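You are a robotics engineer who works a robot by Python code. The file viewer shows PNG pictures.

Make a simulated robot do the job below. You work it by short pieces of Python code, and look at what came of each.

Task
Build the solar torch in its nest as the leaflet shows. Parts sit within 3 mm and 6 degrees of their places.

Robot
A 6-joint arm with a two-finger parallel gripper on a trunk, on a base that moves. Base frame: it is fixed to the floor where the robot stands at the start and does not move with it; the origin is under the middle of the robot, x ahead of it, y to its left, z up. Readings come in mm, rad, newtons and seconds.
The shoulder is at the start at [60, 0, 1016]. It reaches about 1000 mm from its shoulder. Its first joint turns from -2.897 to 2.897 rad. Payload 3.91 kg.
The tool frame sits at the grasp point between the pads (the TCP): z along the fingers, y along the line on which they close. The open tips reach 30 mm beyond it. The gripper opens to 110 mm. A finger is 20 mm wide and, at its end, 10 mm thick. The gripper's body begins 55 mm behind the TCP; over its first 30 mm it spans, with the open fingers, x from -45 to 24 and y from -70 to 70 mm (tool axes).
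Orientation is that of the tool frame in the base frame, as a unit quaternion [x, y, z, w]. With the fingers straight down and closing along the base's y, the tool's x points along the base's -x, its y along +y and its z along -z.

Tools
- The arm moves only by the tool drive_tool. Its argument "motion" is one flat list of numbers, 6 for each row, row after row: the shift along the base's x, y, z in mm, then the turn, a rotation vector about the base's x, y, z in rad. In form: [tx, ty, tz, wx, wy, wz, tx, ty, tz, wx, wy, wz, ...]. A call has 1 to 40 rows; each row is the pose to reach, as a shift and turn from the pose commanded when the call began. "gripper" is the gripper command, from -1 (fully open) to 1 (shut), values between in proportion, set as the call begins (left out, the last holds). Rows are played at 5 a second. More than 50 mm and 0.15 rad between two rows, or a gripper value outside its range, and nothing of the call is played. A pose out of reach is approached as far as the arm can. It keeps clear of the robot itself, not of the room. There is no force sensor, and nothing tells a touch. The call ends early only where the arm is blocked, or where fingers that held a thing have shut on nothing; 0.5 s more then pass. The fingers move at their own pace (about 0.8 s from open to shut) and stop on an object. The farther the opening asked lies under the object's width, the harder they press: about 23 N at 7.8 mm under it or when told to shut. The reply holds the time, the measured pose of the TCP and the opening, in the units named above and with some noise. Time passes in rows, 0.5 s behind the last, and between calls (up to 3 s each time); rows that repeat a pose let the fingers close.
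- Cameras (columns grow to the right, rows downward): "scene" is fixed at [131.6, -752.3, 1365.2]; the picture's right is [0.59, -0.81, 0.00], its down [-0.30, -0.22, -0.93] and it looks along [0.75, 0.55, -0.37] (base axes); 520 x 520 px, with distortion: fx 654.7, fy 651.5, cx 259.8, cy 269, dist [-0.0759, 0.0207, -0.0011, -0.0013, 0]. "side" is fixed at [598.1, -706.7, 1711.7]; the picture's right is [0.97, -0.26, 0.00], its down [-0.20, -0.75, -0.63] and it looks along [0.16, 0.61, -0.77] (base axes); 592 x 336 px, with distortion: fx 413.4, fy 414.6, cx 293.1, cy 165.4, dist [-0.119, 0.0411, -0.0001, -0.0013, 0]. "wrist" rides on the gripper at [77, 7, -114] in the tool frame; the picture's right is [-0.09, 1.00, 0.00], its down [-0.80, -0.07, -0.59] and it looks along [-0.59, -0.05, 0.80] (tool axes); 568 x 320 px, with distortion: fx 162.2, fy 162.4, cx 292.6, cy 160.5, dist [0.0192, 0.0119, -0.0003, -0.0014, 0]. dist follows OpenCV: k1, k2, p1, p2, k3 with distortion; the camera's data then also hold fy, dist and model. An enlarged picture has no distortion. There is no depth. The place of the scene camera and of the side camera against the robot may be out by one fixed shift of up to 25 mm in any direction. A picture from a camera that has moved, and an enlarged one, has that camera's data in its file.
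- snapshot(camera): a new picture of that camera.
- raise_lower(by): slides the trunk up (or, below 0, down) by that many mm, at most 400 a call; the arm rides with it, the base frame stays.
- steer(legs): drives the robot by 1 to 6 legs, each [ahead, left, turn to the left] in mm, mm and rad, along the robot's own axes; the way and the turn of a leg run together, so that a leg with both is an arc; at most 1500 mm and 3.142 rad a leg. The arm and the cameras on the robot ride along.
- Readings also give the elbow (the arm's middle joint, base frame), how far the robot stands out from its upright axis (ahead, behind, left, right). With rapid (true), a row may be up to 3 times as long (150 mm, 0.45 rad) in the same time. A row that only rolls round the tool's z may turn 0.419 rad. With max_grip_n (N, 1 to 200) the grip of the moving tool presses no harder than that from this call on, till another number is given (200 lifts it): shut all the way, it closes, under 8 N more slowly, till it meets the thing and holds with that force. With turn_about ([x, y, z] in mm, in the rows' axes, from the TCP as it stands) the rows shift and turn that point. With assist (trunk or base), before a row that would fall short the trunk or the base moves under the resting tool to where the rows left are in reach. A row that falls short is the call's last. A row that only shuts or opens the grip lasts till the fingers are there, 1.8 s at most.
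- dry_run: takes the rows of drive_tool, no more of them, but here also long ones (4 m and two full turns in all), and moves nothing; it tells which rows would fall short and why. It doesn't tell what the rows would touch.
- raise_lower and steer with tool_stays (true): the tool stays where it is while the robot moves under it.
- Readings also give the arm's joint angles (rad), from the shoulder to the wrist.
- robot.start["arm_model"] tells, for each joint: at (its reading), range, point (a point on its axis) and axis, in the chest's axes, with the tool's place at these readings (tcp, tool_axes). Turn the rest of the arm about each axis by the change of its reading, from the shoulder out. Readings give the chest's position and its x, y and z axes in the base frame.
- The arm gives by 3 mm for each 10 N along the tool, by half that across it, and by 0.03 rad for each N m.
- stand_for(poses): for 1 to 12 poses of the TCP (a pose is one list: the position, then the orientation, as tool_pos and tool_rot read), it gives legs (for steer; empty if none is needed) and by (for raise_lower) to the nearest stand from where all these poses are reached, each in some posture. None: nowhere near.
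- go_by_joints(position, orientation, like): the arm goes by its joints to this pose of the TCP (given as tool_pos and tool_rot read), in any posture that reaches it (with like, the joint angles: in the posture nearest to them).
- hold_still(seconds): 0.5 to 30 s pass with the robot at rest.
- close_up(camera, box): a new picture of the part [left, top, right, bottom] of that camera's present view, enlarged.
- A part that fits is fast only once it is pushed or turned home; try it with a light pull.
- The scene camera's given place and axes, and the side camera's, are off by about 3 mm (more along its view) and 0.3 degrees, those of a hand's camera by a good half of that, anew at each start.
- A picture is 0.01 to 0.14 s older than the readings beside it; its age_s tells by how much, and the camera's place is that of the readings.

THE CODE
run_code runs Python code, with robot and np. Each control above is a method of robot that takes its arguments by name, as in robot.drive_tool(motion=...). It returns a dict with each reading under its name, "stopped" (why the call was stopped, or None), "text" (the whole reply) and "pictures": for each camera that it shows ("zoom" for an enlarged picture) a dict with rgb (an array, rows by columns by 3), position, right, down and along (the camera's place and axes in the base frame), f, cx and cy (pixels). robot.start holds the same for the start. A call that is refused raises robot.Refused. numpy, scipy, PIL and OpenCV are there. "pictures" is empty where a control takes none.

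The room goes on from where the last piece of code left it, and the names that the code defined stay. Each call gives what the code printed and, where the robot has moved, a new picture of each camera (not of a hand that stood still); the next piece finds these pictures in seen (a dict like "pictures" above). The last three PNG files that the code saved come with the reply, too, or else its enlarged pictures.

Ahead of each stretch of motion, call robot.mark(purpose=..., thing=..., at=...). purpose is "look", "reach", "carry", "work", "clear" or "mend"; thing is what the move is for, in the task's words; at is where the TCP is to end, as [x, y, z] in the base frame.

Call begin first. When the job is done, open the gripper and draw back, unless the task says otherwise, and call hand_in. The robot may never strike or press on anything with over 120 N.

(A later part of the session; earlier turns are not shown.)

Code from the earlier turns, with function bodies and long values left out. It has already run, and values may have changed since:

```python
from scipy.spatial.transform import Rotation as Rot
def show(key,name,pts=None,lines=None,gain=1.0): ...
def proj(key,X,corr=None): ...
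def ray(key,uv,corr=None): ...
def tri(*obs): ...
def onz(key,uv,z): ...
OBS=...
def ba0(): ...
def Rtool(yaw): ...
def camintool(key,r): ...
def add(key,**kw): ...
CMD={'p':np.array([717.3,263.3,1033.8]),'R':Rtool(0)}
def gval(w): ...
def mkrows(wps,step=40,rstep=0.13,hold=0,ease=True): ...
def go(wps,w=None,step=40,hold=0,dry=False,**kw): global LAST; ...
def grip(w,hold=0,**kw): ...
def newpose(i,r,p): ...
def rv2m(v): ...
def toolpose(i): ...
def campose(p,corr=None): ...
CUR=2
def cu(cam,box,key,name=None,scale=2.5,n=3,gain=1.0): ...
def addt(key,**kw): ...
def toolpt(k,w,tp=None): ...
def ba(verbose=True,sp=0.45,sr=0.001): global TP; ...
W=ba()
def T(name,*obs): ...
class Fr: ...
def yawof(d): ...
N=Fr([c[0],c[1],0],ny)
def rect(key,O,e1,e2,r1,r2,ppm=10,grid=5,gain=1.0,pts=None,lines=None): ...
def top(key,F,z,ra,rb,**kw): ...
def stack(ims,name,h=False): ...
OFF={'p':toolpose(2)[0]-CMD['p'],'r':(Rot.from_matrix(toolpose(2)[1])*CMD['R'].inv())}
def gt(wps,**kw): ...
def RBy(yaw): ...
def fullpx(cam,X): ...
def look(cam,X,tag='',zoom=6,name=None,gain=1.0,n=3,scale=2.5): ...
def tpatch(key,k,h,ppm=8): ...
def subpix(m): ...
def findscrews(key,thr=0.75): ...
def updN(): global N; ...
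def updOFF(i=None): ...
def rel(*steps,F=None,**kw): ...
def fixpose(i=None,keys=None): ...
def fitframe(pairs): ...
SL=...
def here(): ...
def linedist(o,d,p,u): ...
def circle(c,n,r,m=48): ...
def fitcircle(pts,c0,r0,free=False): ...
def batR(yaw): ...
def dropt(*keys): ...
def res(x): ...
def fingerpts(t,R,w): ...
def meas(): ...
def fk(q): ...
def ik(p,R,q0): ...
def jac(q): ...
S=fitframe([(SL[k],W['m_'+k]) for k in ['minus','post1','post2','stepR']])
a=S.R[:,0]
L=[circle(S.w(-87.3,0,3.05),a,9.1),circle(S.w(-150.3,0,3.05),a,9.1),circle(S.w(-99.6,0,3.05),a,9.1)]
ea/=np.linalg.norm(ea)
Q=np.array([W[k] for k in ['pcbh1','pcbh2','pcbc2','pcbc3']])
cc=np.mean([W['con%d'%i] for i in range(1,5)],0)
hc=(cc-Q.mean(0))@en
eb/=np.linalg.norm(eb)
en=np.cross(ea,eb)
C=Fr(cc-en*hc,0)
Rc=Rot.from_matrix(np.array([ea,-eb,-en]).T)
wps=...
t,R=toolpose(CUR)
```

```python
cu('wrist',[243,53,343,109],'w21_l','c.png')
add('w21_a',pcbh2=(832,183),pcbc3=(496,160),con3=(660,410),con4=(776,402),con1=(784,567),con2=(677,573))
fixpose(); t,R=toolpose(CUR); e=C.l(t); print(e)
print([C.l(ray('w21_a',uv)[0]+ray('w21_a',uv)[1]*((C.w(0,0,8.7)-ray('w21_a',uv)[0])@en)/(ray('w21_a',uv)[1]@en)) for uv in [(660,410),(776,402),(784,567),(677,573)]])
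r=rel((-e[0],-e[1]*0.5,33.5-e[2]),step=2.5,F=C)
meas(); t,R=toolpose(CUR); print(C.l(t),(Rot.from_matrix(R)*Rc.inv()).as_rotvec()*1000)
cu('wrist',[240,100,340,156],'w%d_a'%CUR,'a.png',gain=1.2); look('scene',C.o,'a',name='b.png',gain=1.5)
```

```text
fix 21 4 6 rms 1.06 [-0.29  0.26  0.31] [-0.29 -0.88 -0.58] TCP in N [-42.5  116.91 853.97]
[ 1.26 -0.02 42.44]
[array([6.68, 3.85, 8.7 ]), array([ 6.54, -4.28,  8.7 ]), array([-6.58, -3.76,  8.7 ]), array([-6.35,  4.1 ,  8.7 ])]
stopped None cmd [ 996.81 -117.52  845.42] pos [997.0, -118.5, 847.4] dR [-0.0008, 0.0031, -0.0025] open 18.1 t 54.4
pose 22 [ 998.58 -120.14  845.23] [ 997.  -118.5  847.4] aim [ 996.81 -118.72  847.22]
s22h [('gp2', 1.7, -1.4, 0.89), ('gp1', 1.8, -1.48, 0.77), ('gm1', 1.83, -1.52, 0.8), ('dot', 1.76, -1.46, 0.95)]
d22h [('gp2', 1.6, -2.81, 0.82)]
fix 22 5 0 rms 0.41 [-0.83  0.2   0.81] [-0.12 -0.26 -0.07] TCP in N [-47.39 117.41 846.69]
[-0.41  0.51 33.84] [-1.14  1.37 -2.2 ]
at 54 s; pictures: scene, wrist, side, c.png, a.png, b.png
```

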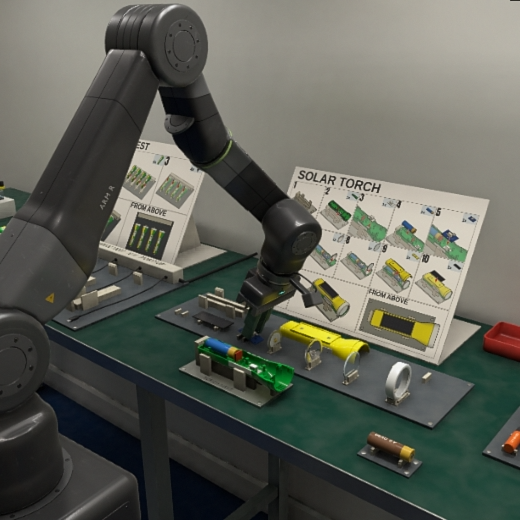

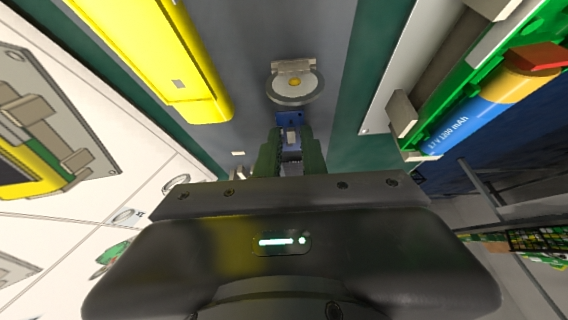

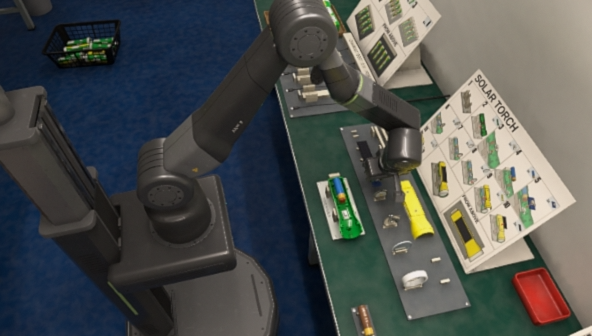

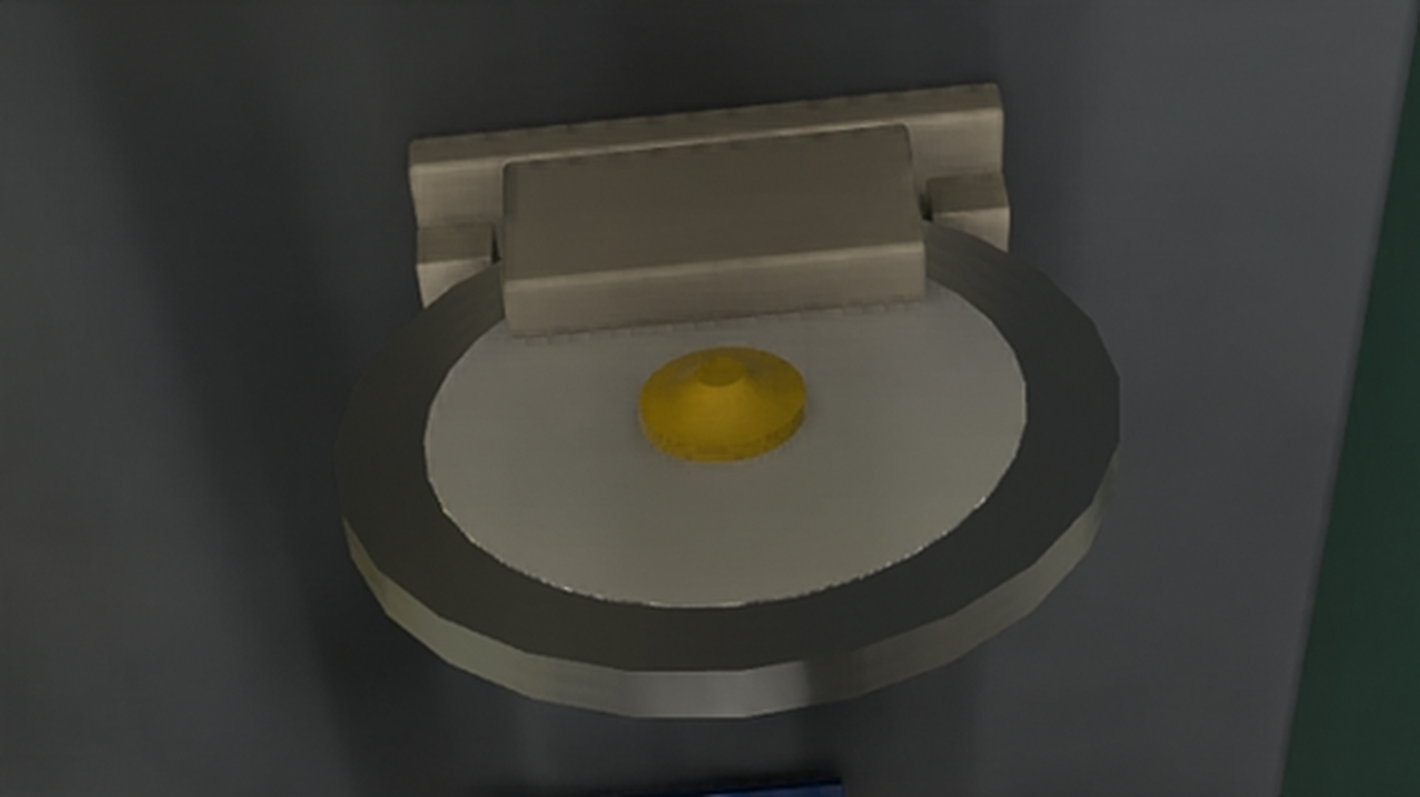

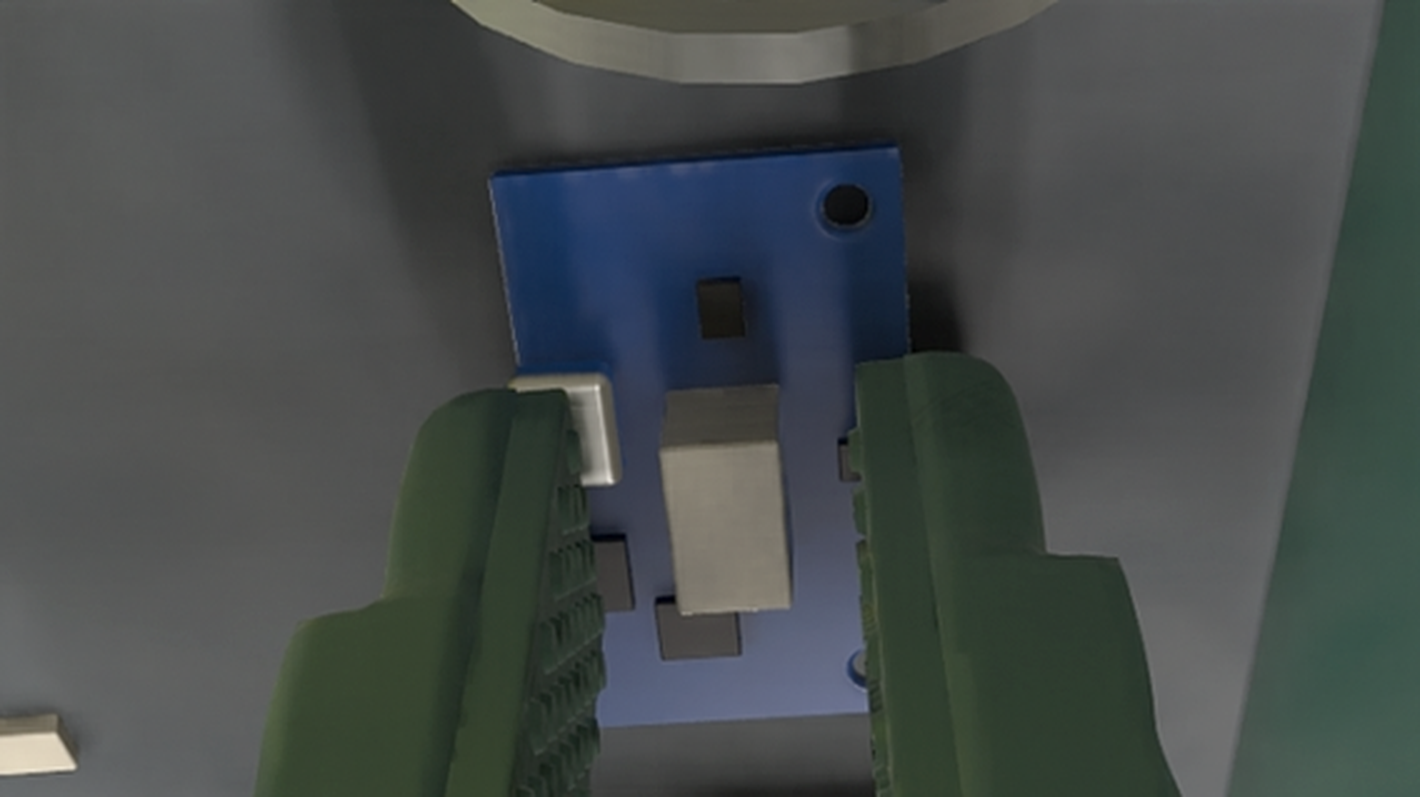

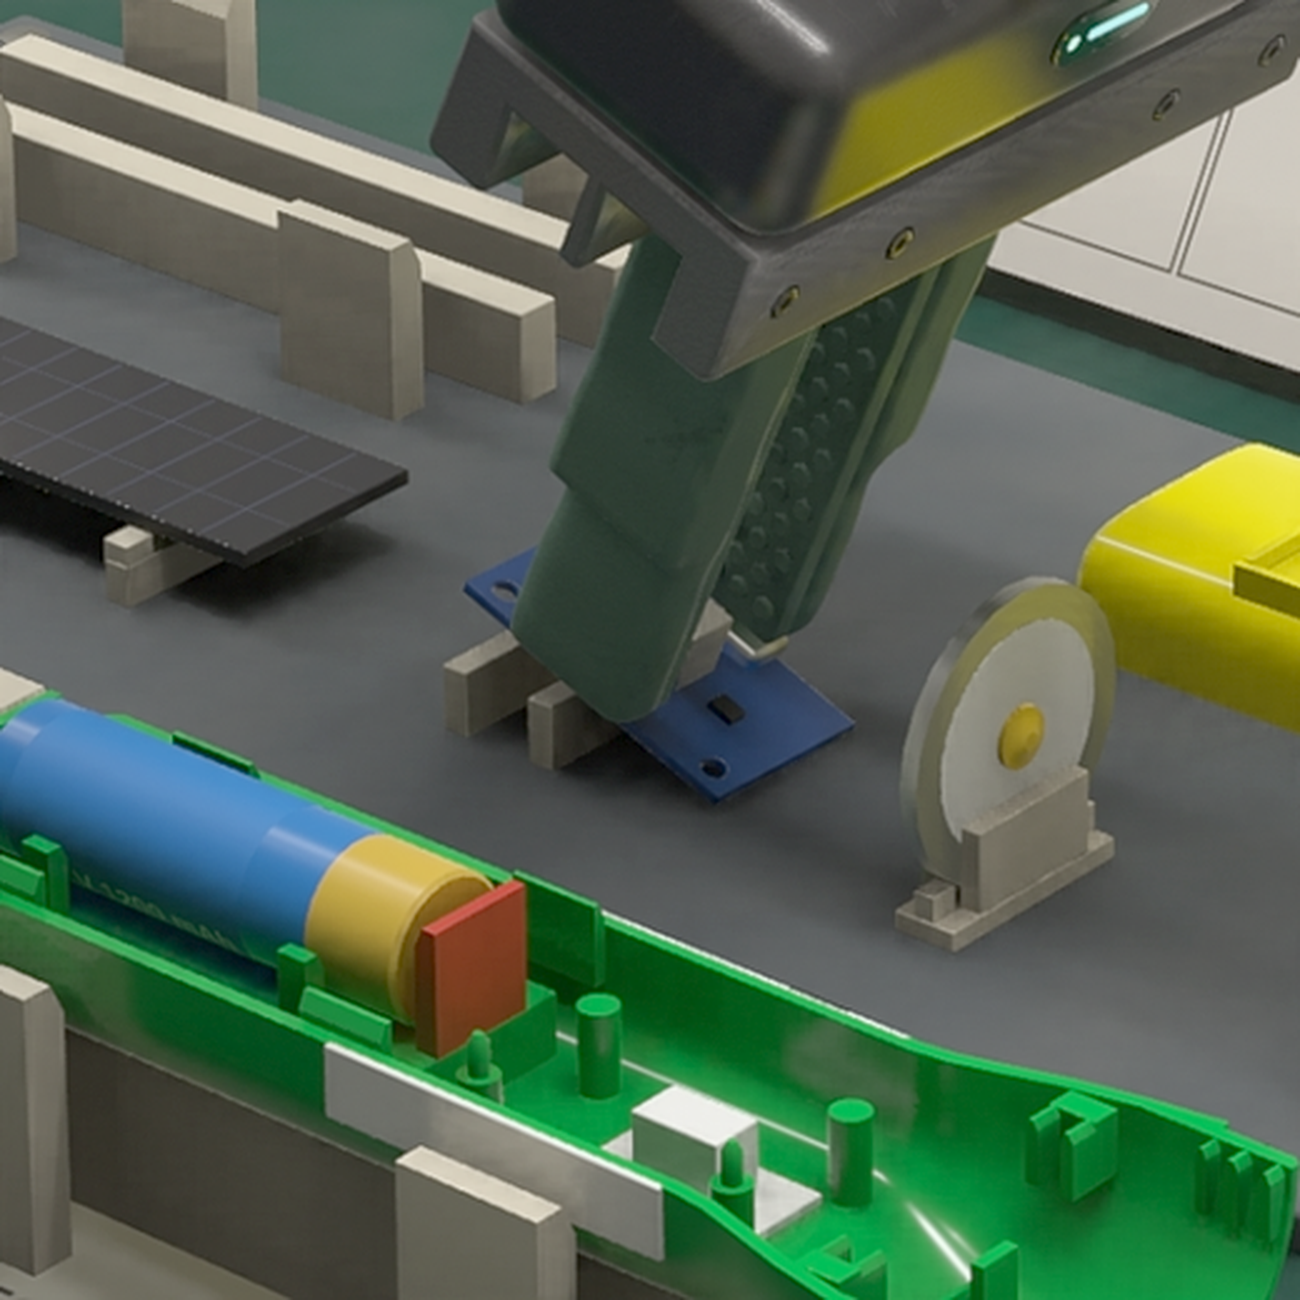

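```python
add('s21a',o_post1=(554,584),o_post2=(806,690),o_stepR=(1184,705),o_stepL=(845,916),o_red=(482,465))
add('d21a',o_post1=(756,303),o_post2=(815,480),o_stepR=(987,642))
S=fitframe([(SL[k],tri(*OBS['o_'+k])[0]) for k in ['post1','post2','stepR']])
p0=toolpose(CUR)[0]; updOFF()
r=grip(0,max_grip_n=15)
if 5<r['opening']<9:
    a=p0+[0,-2,16]-OFF['p']; Rnow=CMD['R']
    OFF['p']=np.array([-0.3,-1.3,1.8]); OFF['r']=Rot.from_rotvec([0.0,0.0,0.0])
    robot.mark(purpose='carry',thing='blue circuit board',at=S.w(-55.85,-0.65,31.2).tolist())
    wps=[(a+OFF['p'],None,9),(p0+[-14,-10,52],Rot.from_rotvec([-0.1,0,0])*Rnow,25),(S.w(-58,8,62),Rot.from_rotvec([0.02,0,0])*RBy(S.yaw),35),(S.w(-55.85,-0.65,48),RBy(S.yaw),12),(S.w(-55.85,-0.65,38.5),None,5)]
    r=gt(wps)
    meas(); t,R=toolpose(CUR); print(S.l(t), (Rot.from_matrix(R)*RBy(S.yaw).inv()).as_rotvec()*1000,t-CMD['p'])
    cu('wrist',[240,100,340,156],'w%d_a'%CUR,'a.png',gain=1.3); cu('wrist',[215,40,355,119],'w%d_b'%CUR,'c.png'); look('scene',S.w(-45,0,5),'a',name='b.png',gain=1.6); look('side',S.w(-45,0,5),'a')
```

```text
frame in N [ 95.92   0.65 845.04] -0.14504382293006893 res 0.3749726089890828
OFF [ 0.46 -1.93  1.27] [-1.14  2.37 -2.2 ]
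stopped None cmd [ 996.81 -117.52  845.42] pos [997.5, -119.9, 846.4] dR [-0.0022, 0.0046, -0.0022] open 7.3 t 55.7
stopped None cmd [ 874.88 -197.82  881.74] pos [874.9, -199.5, 882.7] dR [-0.0042, 0.0016, -0.0004] open 7.3 t 58.6
pose 23 [ 873.98 -198.83  882.45] [ 874.9 -199.5  882.7] aim [ 874.58 -199.12  883.54]
s23h [('gp2', -1.89, -0.04, 0.95), ('gp1', -1.96, -0.04, 0.95), ('gm1', -2.16, 0.02, 0.96), ('gm2', -2.29, 0.1, 0.96), ('dot', -2.02, -0.08, 0.98)]
d23h [('gp2', -1.29, 0.49, 0.96), ('gp1', -1.27, 0.49, 0.98), ('gm1', -1.45, 0.52, 0.88), ('gm2', -1.23, 0.6, 0.97), ('dot', -1.3, 0.6, 0.98)]
fix 23 10 0 rms 0.56 [ 0.9  -0.93  0.66] [ 0.09  0.23 -0.57] TCP in N [ 40.88   0.77 883.19]
[-55.05  -0.02  38.15] [-4.3   0.97  0.03] [ 0.27 -2.14  1.45]
at 59 s; pictures: scene, wrist, side, a.png, c.png, b.png
```

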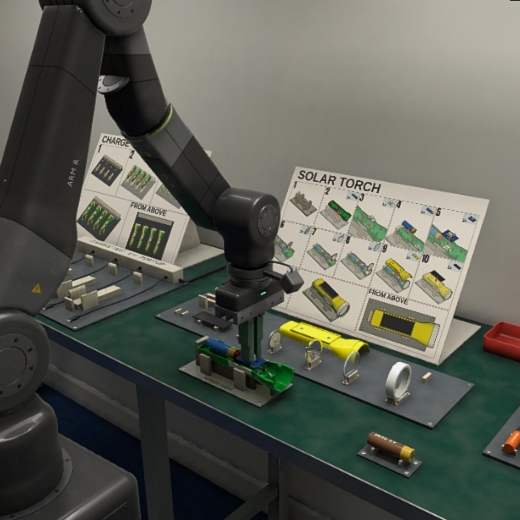

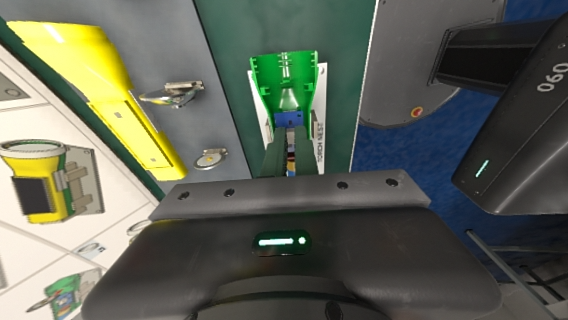

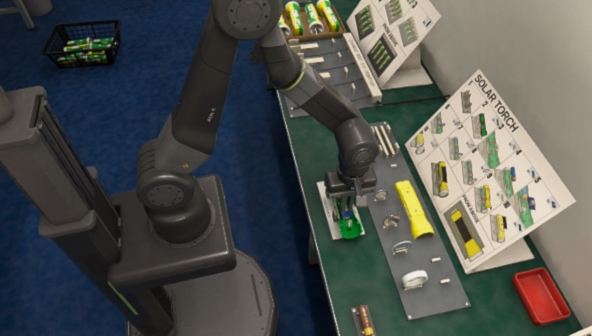

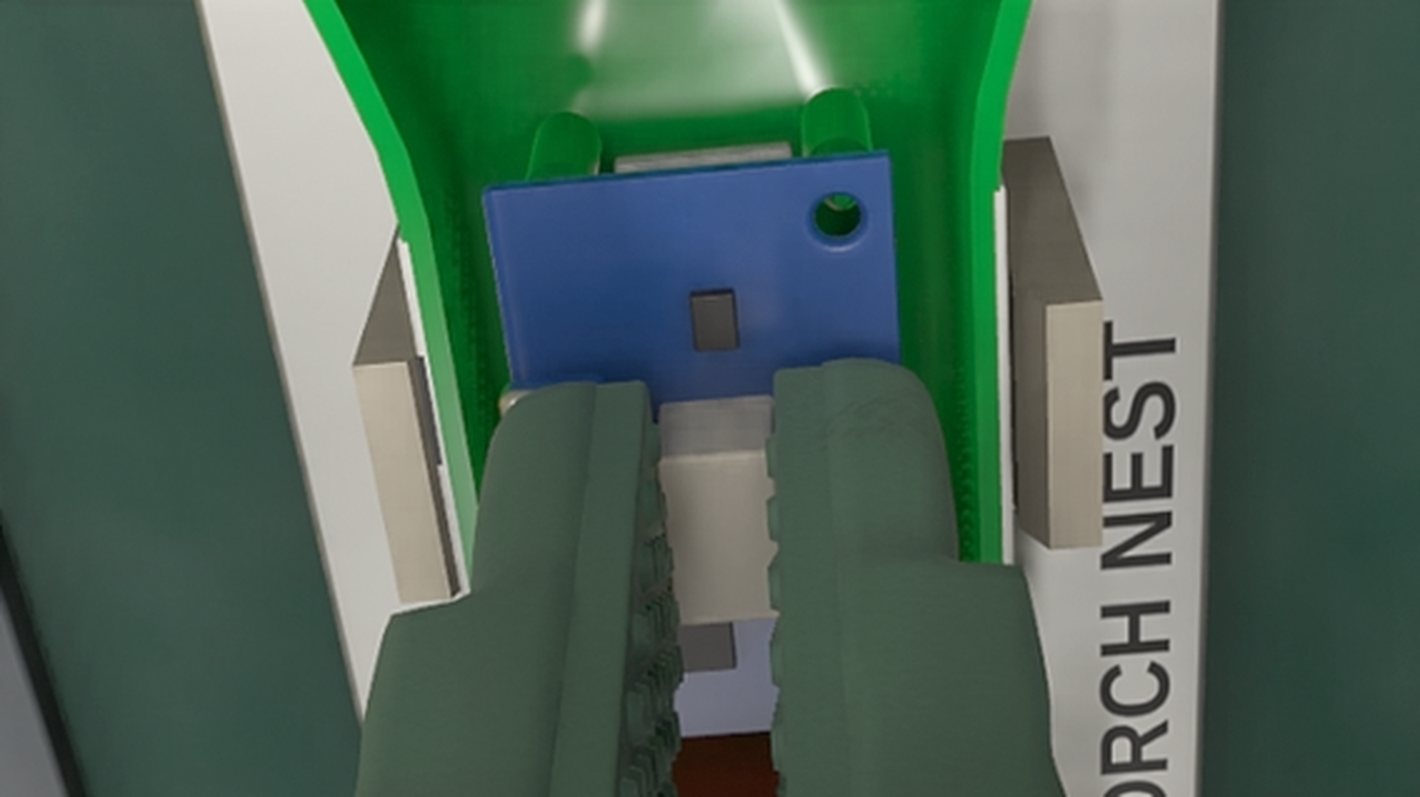

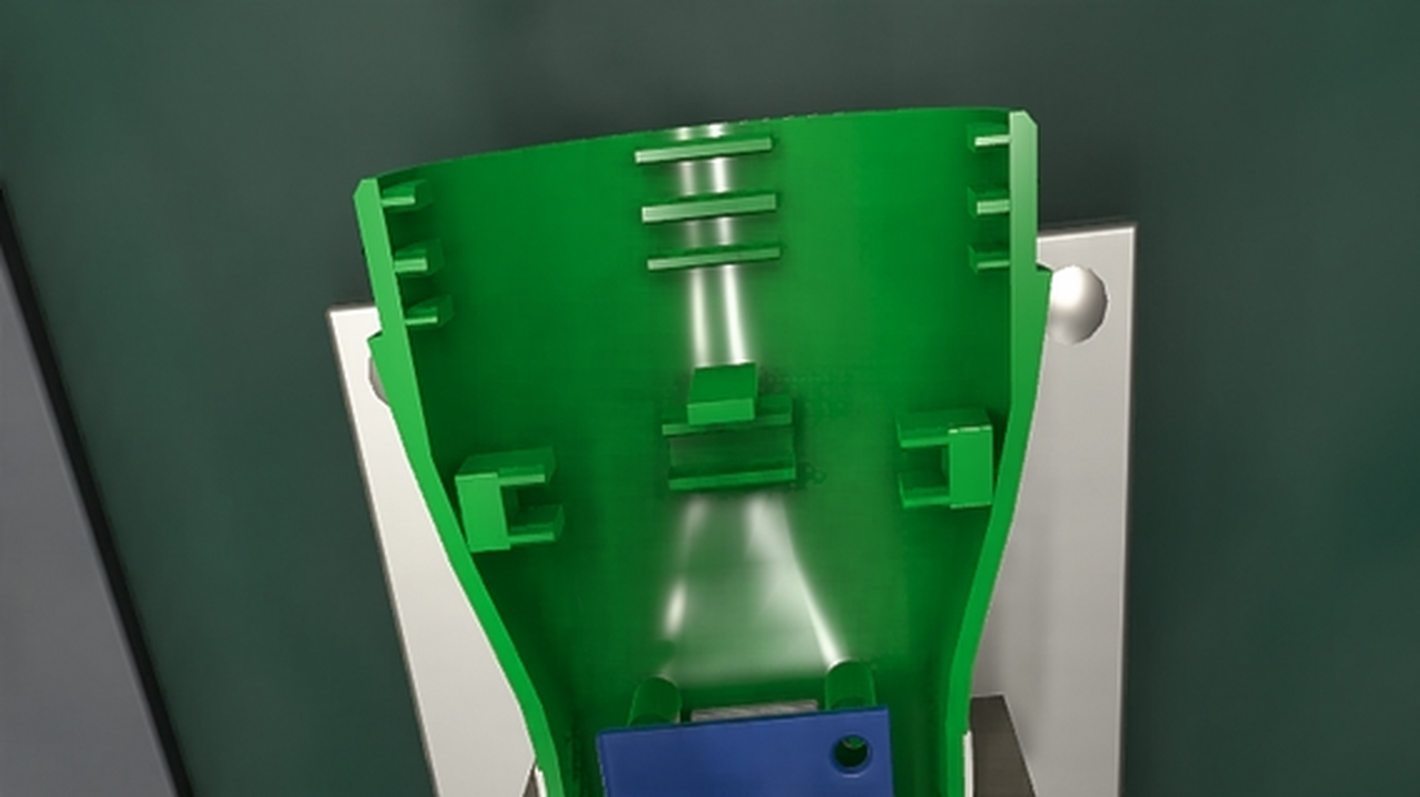

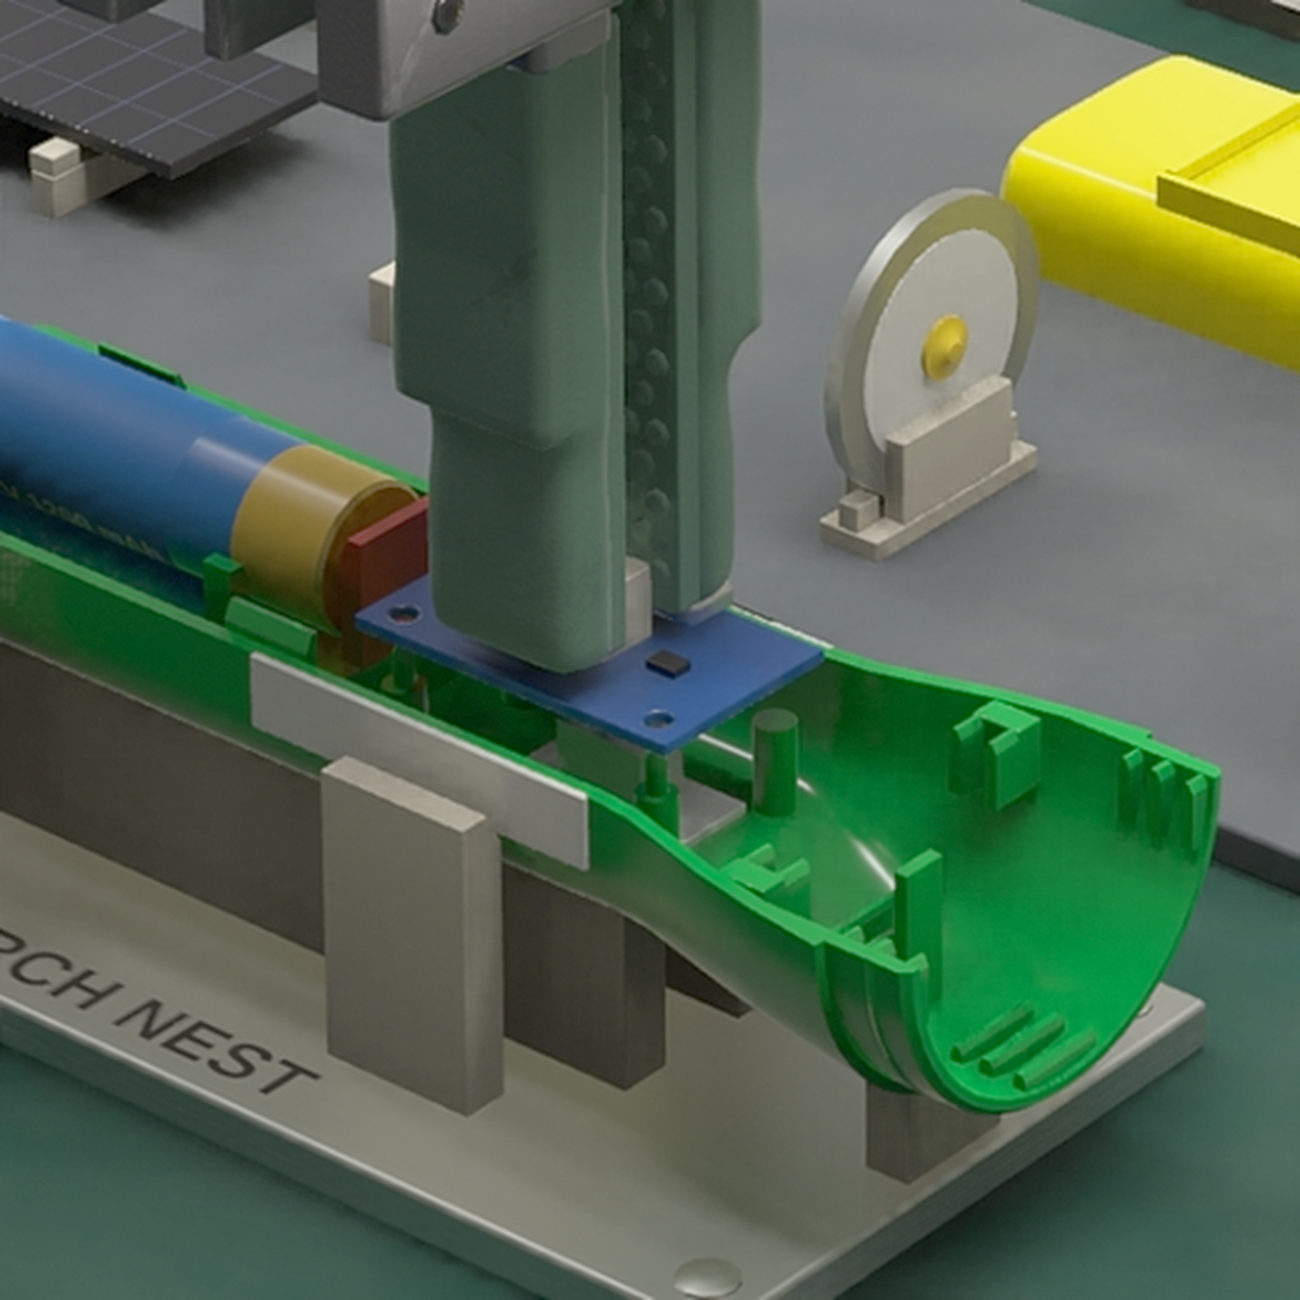

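```python
add('w23_a',np4=(1102,299),np3=(1102,544),np8=(355,365),np7=(401,602),h4_h2=(837,221),h4_c3=(483,194))
add('w23_b',o_stepR=(367,340),o_stepL=(1052,272),pcFL=(1137,225),pcFR=(328,311))
add('s23a',h4_h2=(657.5,718),h4_c3=(825,652),o_post2=(776,719))
W.update(ba(sp=0.7,verbose=False)); updN()
S=fitframe([(SL[k],W['o_'+k]) for k in ['post1','post2','stepR','stepL']])
h2=S.l(W['h4_h2']); print(h2,S.l(W['h4_c3']),S.l(onz('s23a',(403,613),W['h4_h2'][2])),S.l(toolpose(23)[0]))
print('pin tips',S.l(onz('w23_a',(840,200),S.o[2]+1.1)),S.l(tri(('s21a',(688,720)),('d21a',(703,484)))[0]),S.l(tri(('s21a',(435,611)),('d21a',(648,304)))[0]))
print('pin bases',S.l(onz('s21a',(688,765),S.o[2]-4)),S.l(onz('s21a',(435,655),S.o[2]-4)))
show('d23a','a.png',gain=1.3)
```

```text
rms 0.7171529286784337
scene [10.81 -2.25  1.17] [3.53 0.19 4.68]
side [10.59 -4.6  -2.01] [-0.27 -3.31 -2.72]
wrist [-1.52  1.56 -0.48] [-2.19  1.42  0.65]
TP [ 23.34 -64.35  25.21  45.92  24.74   6.54 -88.35   9.36  29.82   0.94]
18 [0.23 0.1  0.28] [-0.11 -0.75  0.35] cam-true [ 0.35 -0.34 -0.31] read-true [-1.58  0.46 -0.2 ] true-cmd [-0.37 -0.62  0.65] [ 1.55 -0.03 -3.83]
19 [-0.01 -0.55 -0.55] [ 0.05  0.1  -0.05] cam-true [-0.33  0.81  0.43] read-true [ 0.8  -0.06  0.81] true-cmd [-0.66 -1.1   5.14] [ 3.5  -2.44 -1.78]
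20 [-0.45 -0.29 -0.3 ] [ 0.05  0.31 -0.69] cam-true [0.32 0.42 0.02] read-true [0.75 0.   0.94] true-cmd [-0.41 -1.16  7.81] [ 2.34 -5.15 -1.19]
21 [-0.35  0.38  0.26] [-0.36 -0.62 -0.46] cam-true [ 0.33 -0.71 -0.45] read-true [0.4  0.37 0.19] true-cmd [-0.14 -2.01  0.74] [-1.63  2.29 -2.56]
22 [-0.87  0.33  0.77] [-0.11 -0.2  -0.03] cam-true [ 1.35 -0.82 -1.42] read-true [-0.23  0.82  0.75] true-cmd [ 0.42 -1.8   1.23] [-1.13  2.43 -2.16]
23 [ 0.84 -0.83  0.69] [ 0.63  0.51 -0.9 ] cam-true [-1.12  1.03 -0.77] read-true [-0.2   0.36 -0.52] true-cmd [ 0.22 -2.04  1.48] [-3.76  1.25 -0.3 ]
N [ 877.   -159.01  839.99] -3.707276322308345
frame in N [ 95.75   0.47 844.98] -0.2985452076633428 res 0.3855680809481328
[-36.79  -9.4    4.81] [-33.14  13.84   4.05] [-72.89  -9.86   4.81] [-54.86  -0.01  38.24]
pin tips [-36.72  -9.7    1.1 ] [-36.39  -9.89   1.27] [-72.66  -9.77   1.36]
pin bases [-36.46 -10.16  -4.  ] [-72.82  -9.92  -4.  ]
at 59 s; pictures: a.png
```

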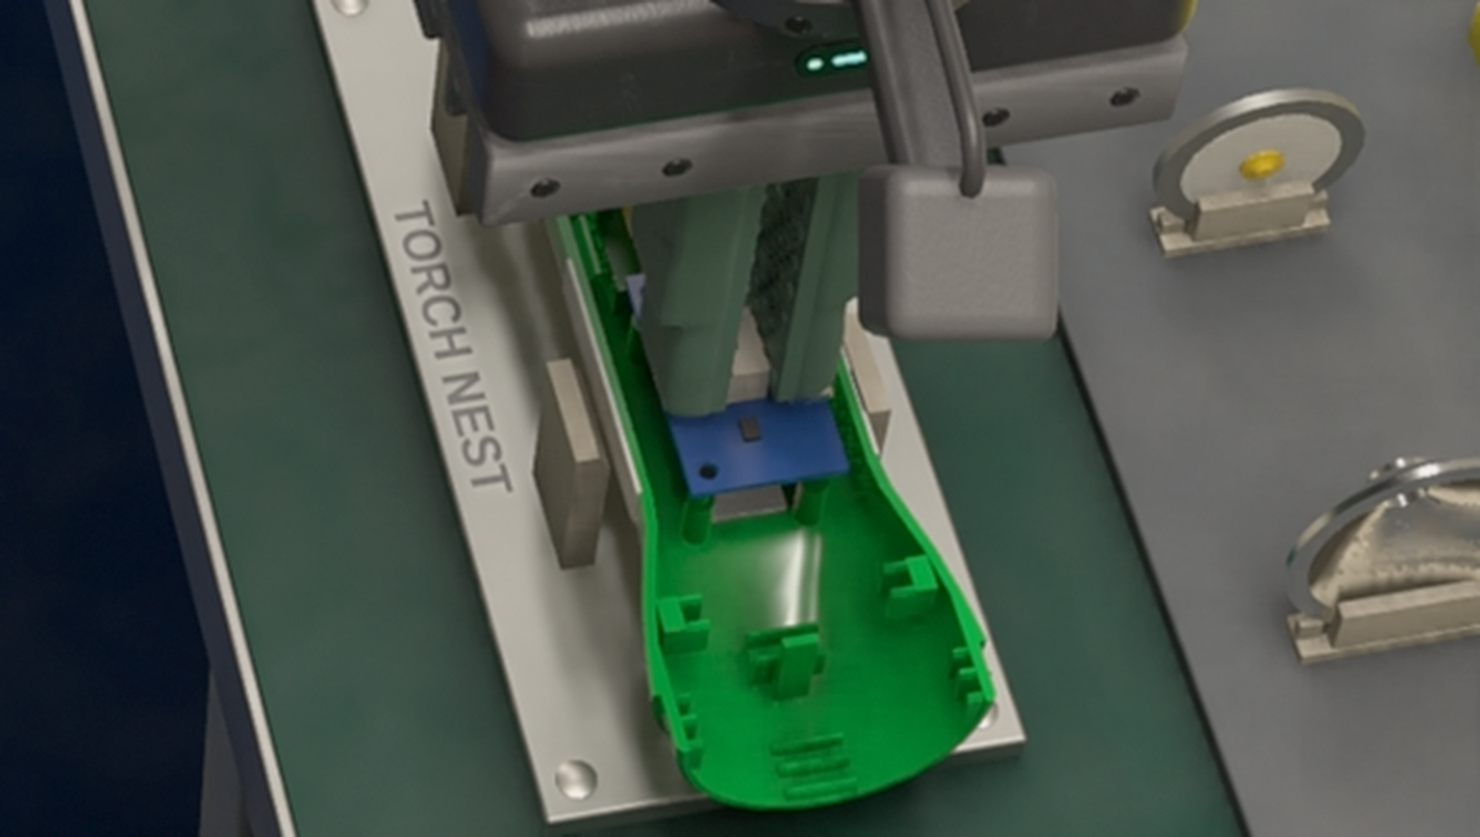

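```python
r=rel((0.1,-0.5,-1.5,1.5),(0.1,-0.5,-7.6,1.5),F=S)
meas(); t,R=toolpose(CUR); print(S.l(t), (Rot.from_matrix(R)*RBy(S.yaw).inv()).as_rotvec()*1000,t-CMD['p'])
cu('wrist',[240,100,340,156],'w%d_a'%CUR,'a.png',gain=1.3); look('scene',S.w(-45,0,5),'a',name='b.png',gain=1.6)
```

```text
stopped None cmd [ 874.38 -197.88  874.14] pos [873.9, -199.5, 877.3] dR [-0.0057, 0.0002, -0.0004] open 7.3 t 60.0
pose 24 [ 875.17 -198.91  877.8 ] [ 873.9 -199.5  877.3] aim [ 874.08 -199.18  875.94]
s24h [('gp2', -0.58, 1.63, 0.95), ('gp1', -0.67, 1.69, 0.95), ('gm1', -0.8, 1.78, 0.94), ('gm2', -0.91, 1.8, 0.94), ('dot', -0.68, 1.64, 0.98)]
d24h [('gp2', -0.28, 1.84, 0.95), ('gp1', -0.23, 1.85, 0.97), ('gm1', -0.24, 1.91, 0.9), ('gm2', -0.11, 2.03, 0.98), ('dot', -0.29, 2.04, 0.98)]
fix 24 10 0 rms 0.58 [ 0.01 -0.51 -1.29] [ 0.17  0.43 -0.59] TCP in N [ 40.64   0.43 876.36]
[-55.1   -0.33  31.38] [-4.04 -0.03  2.64] [ 0.42 -1.72  2.22]
at 60 s; pictures: scene, wrist, side, a.png, b.png
```

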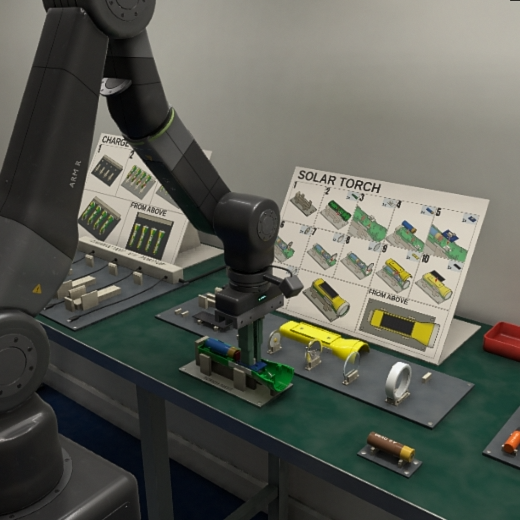

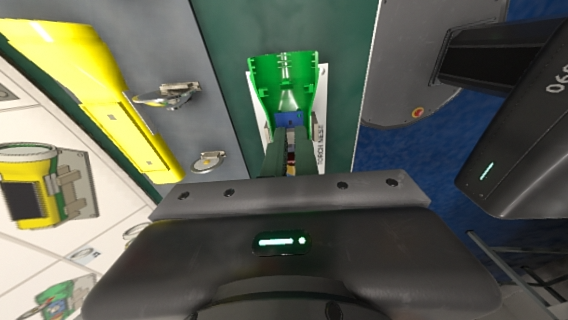

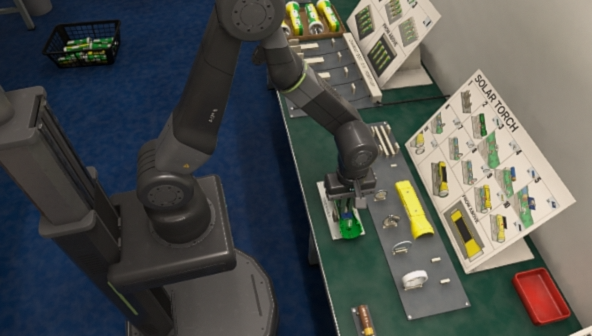

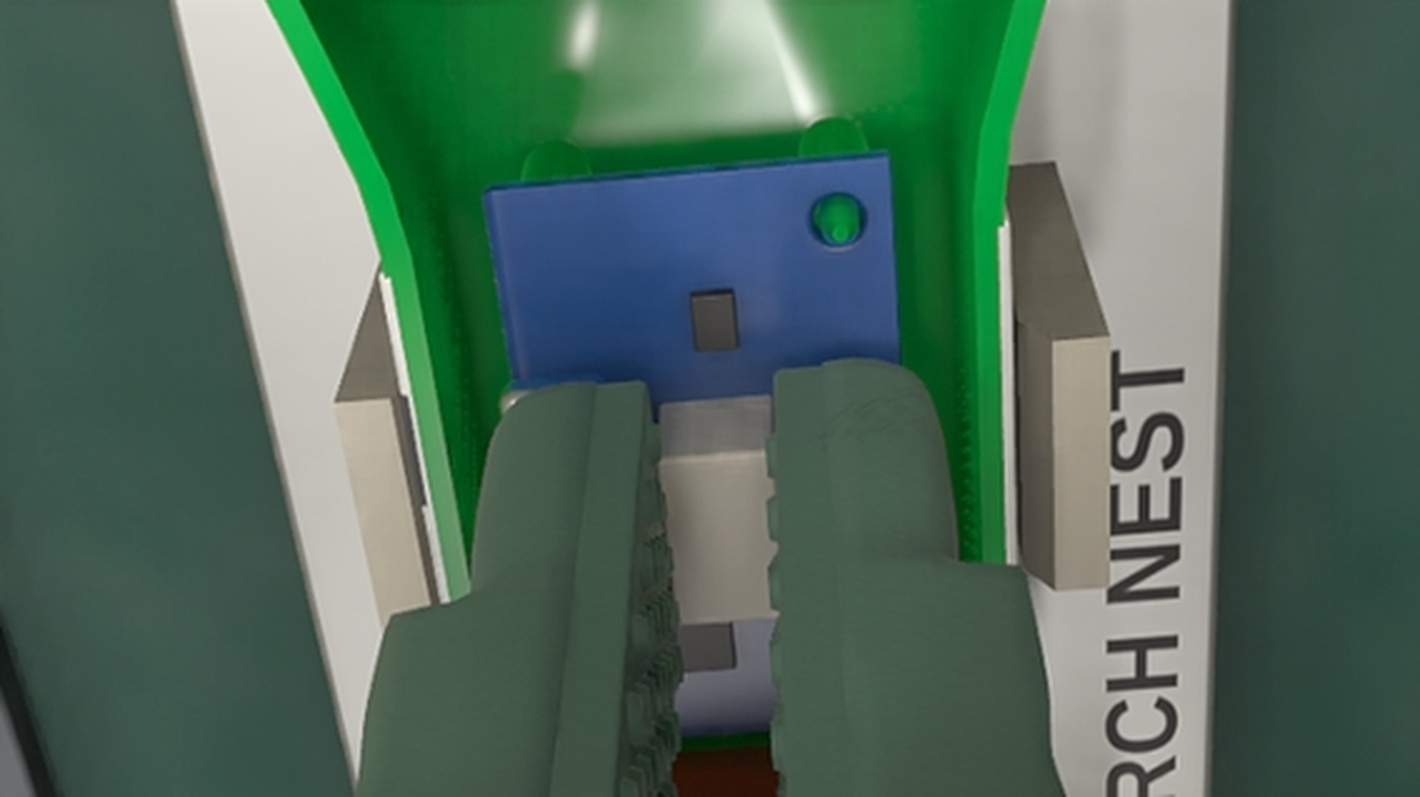

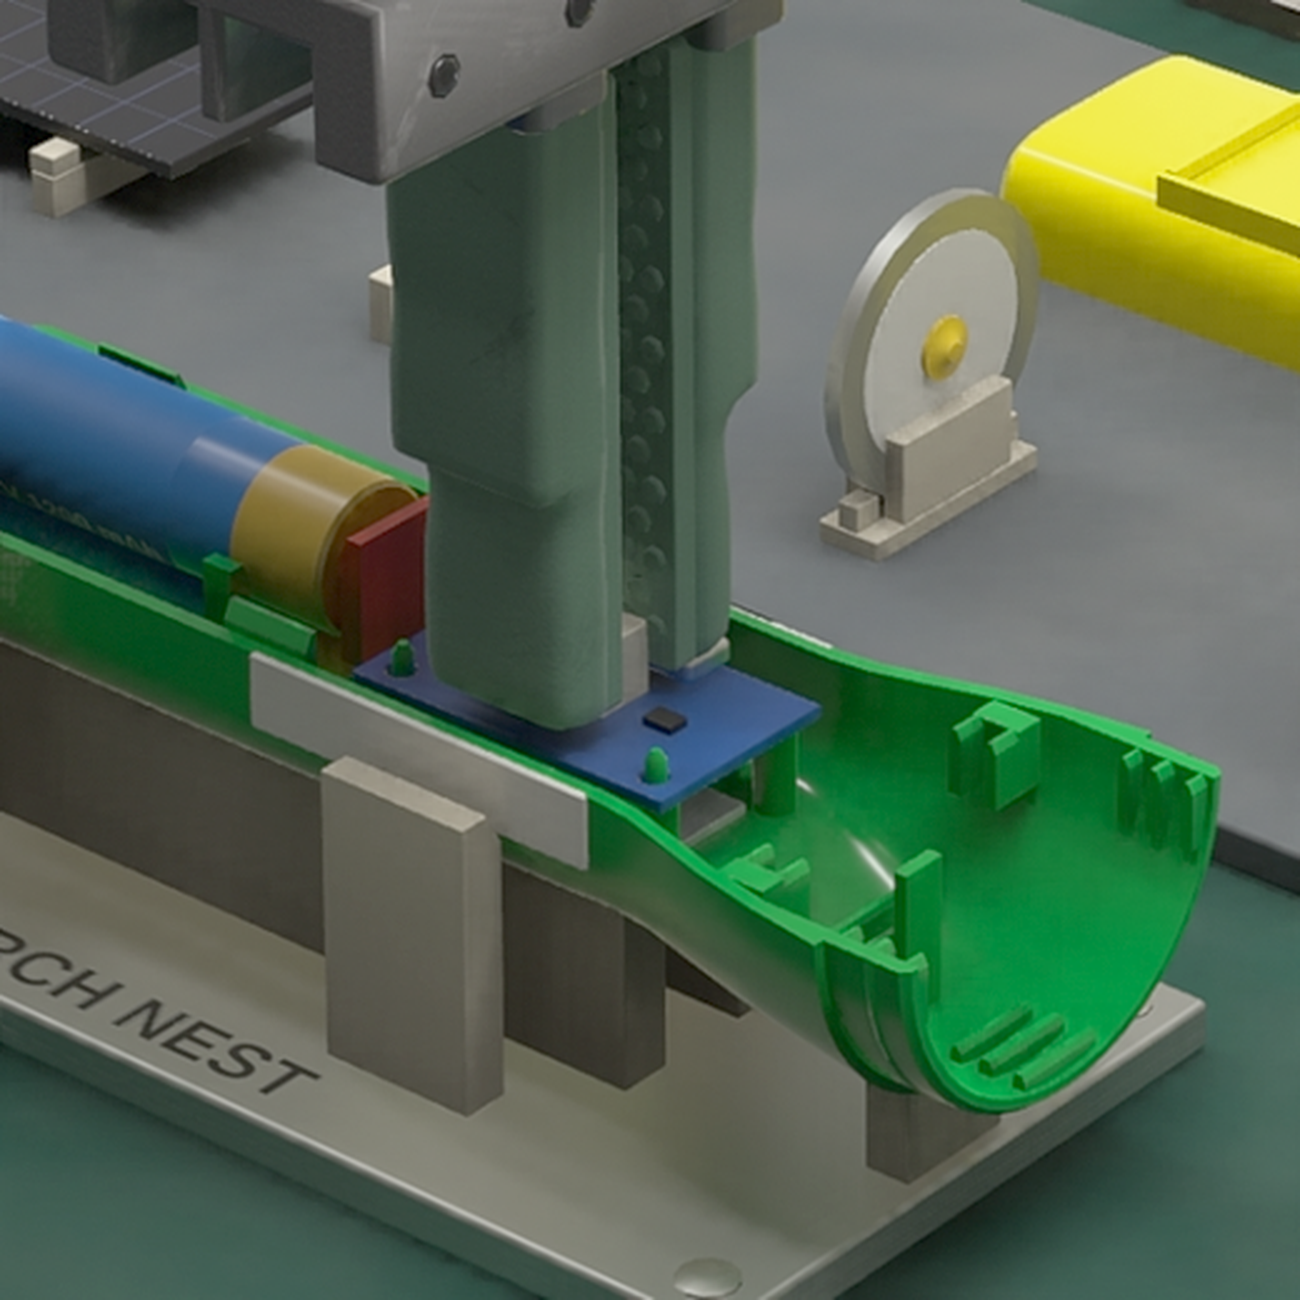

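```python
robot.mark(purpose='work',thing='blue circuit board',at=S.w(-55.1,-0.3,31).tolist())
r=rel((0,0,-4.0),step=1.5,F=S)
meas(); t,R=toolpose(CUR); print(S.l(t),t-CMD['p']); k1=look('scene',S.w(-45,0,5),'a',name='a.png',gain=1.6)
r=rel((0,0,6.5),step=2.5,F=S)
meas(); t,R=toolpose(CUR); print(S.l(t),t-CMD['p']); k2=look('scene',S.w(-45,0,5),'a',name='b.png',gain=1.6)
```

```text
stopped None cmd [ 874.38 -197.88  870.14] pos [873.9, -199.7, 877.2] dR [-0.0029, -0.0027, 0.0024] open 7.3 t 60.9
pose 25 [ 875.06 -199.15  877.73] [ 873.9 -199.7  877.2] aim [ 874.08 -199.18  871.94]
s25h [('gp2', -0.42, 1.54, 0.94), ('gp1', -0.51, 1.58, 0.94), ('gm1', -0.7, 1.75, 0.93), ('gm2', -0.84, 1.77, 0.96), ('dot', -0.56, 1.59, 0.98)]
d25h [('gp2', -0.18, 1.69, 0.97), ('gp1', -0.14, 1.73, 0.98), ('gm1', -0.23, 1.89, 0.92), ('gm2', -0.08, 1.98, 0.98), ('dot', -0.2, 1.9, 0.98)]
fix 25 10 0 rms 0.57 [-0.03 -0.45 -1.28] [ 0.15  0.54 -1.02] TCP in N [ 40.81   0.33 876.3 ]
[-54.93  -0.43  31.32] [ 0.31 -1.88  6.16]
stopped None cmd [ 874.38 -197.88  876.64] pos [874.1, -199.4, 877.7] dR [-0.0042, 0.0016, 0.001] open 7.3 t 61.8
pose 26 [ 874.38 -200.7   877.93] [ 874.1 -199.4  877.7] aim [ 874.08 -199.18  878.44]
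s26h [('gp2', -1.1, 0.31, 0.93), ('gp1', -1.18, 0.33, 0.94), ('gm1', -1.31, 0.43, 0.96), ('gm2', -1.4, 0.43, 0.95), ('dot', -1.19, 0.3, 0.98)]
d26h [('gp2', -1.03, 0.32, 0.96), ('gp1', -0.99, 0.3, 0.97), ('gm1', -0.99, 0.25, 0.9), ('gm2', -0.86, 0.42, 0.98), ('dot', -0.98, 0.48, 0.98)]
fix 26 10 0 rms 0.5 [ 0.91 -0.27 -0.17] [ 0.06  0.22 -0.55] TCP in N [ 41.6   0.9 877.7]
[-54.15   0.15  32.72] [ 0.83 -2.7   1.06]
at 62 s; pictures: scene, wrist, side, a.png, b.png
```

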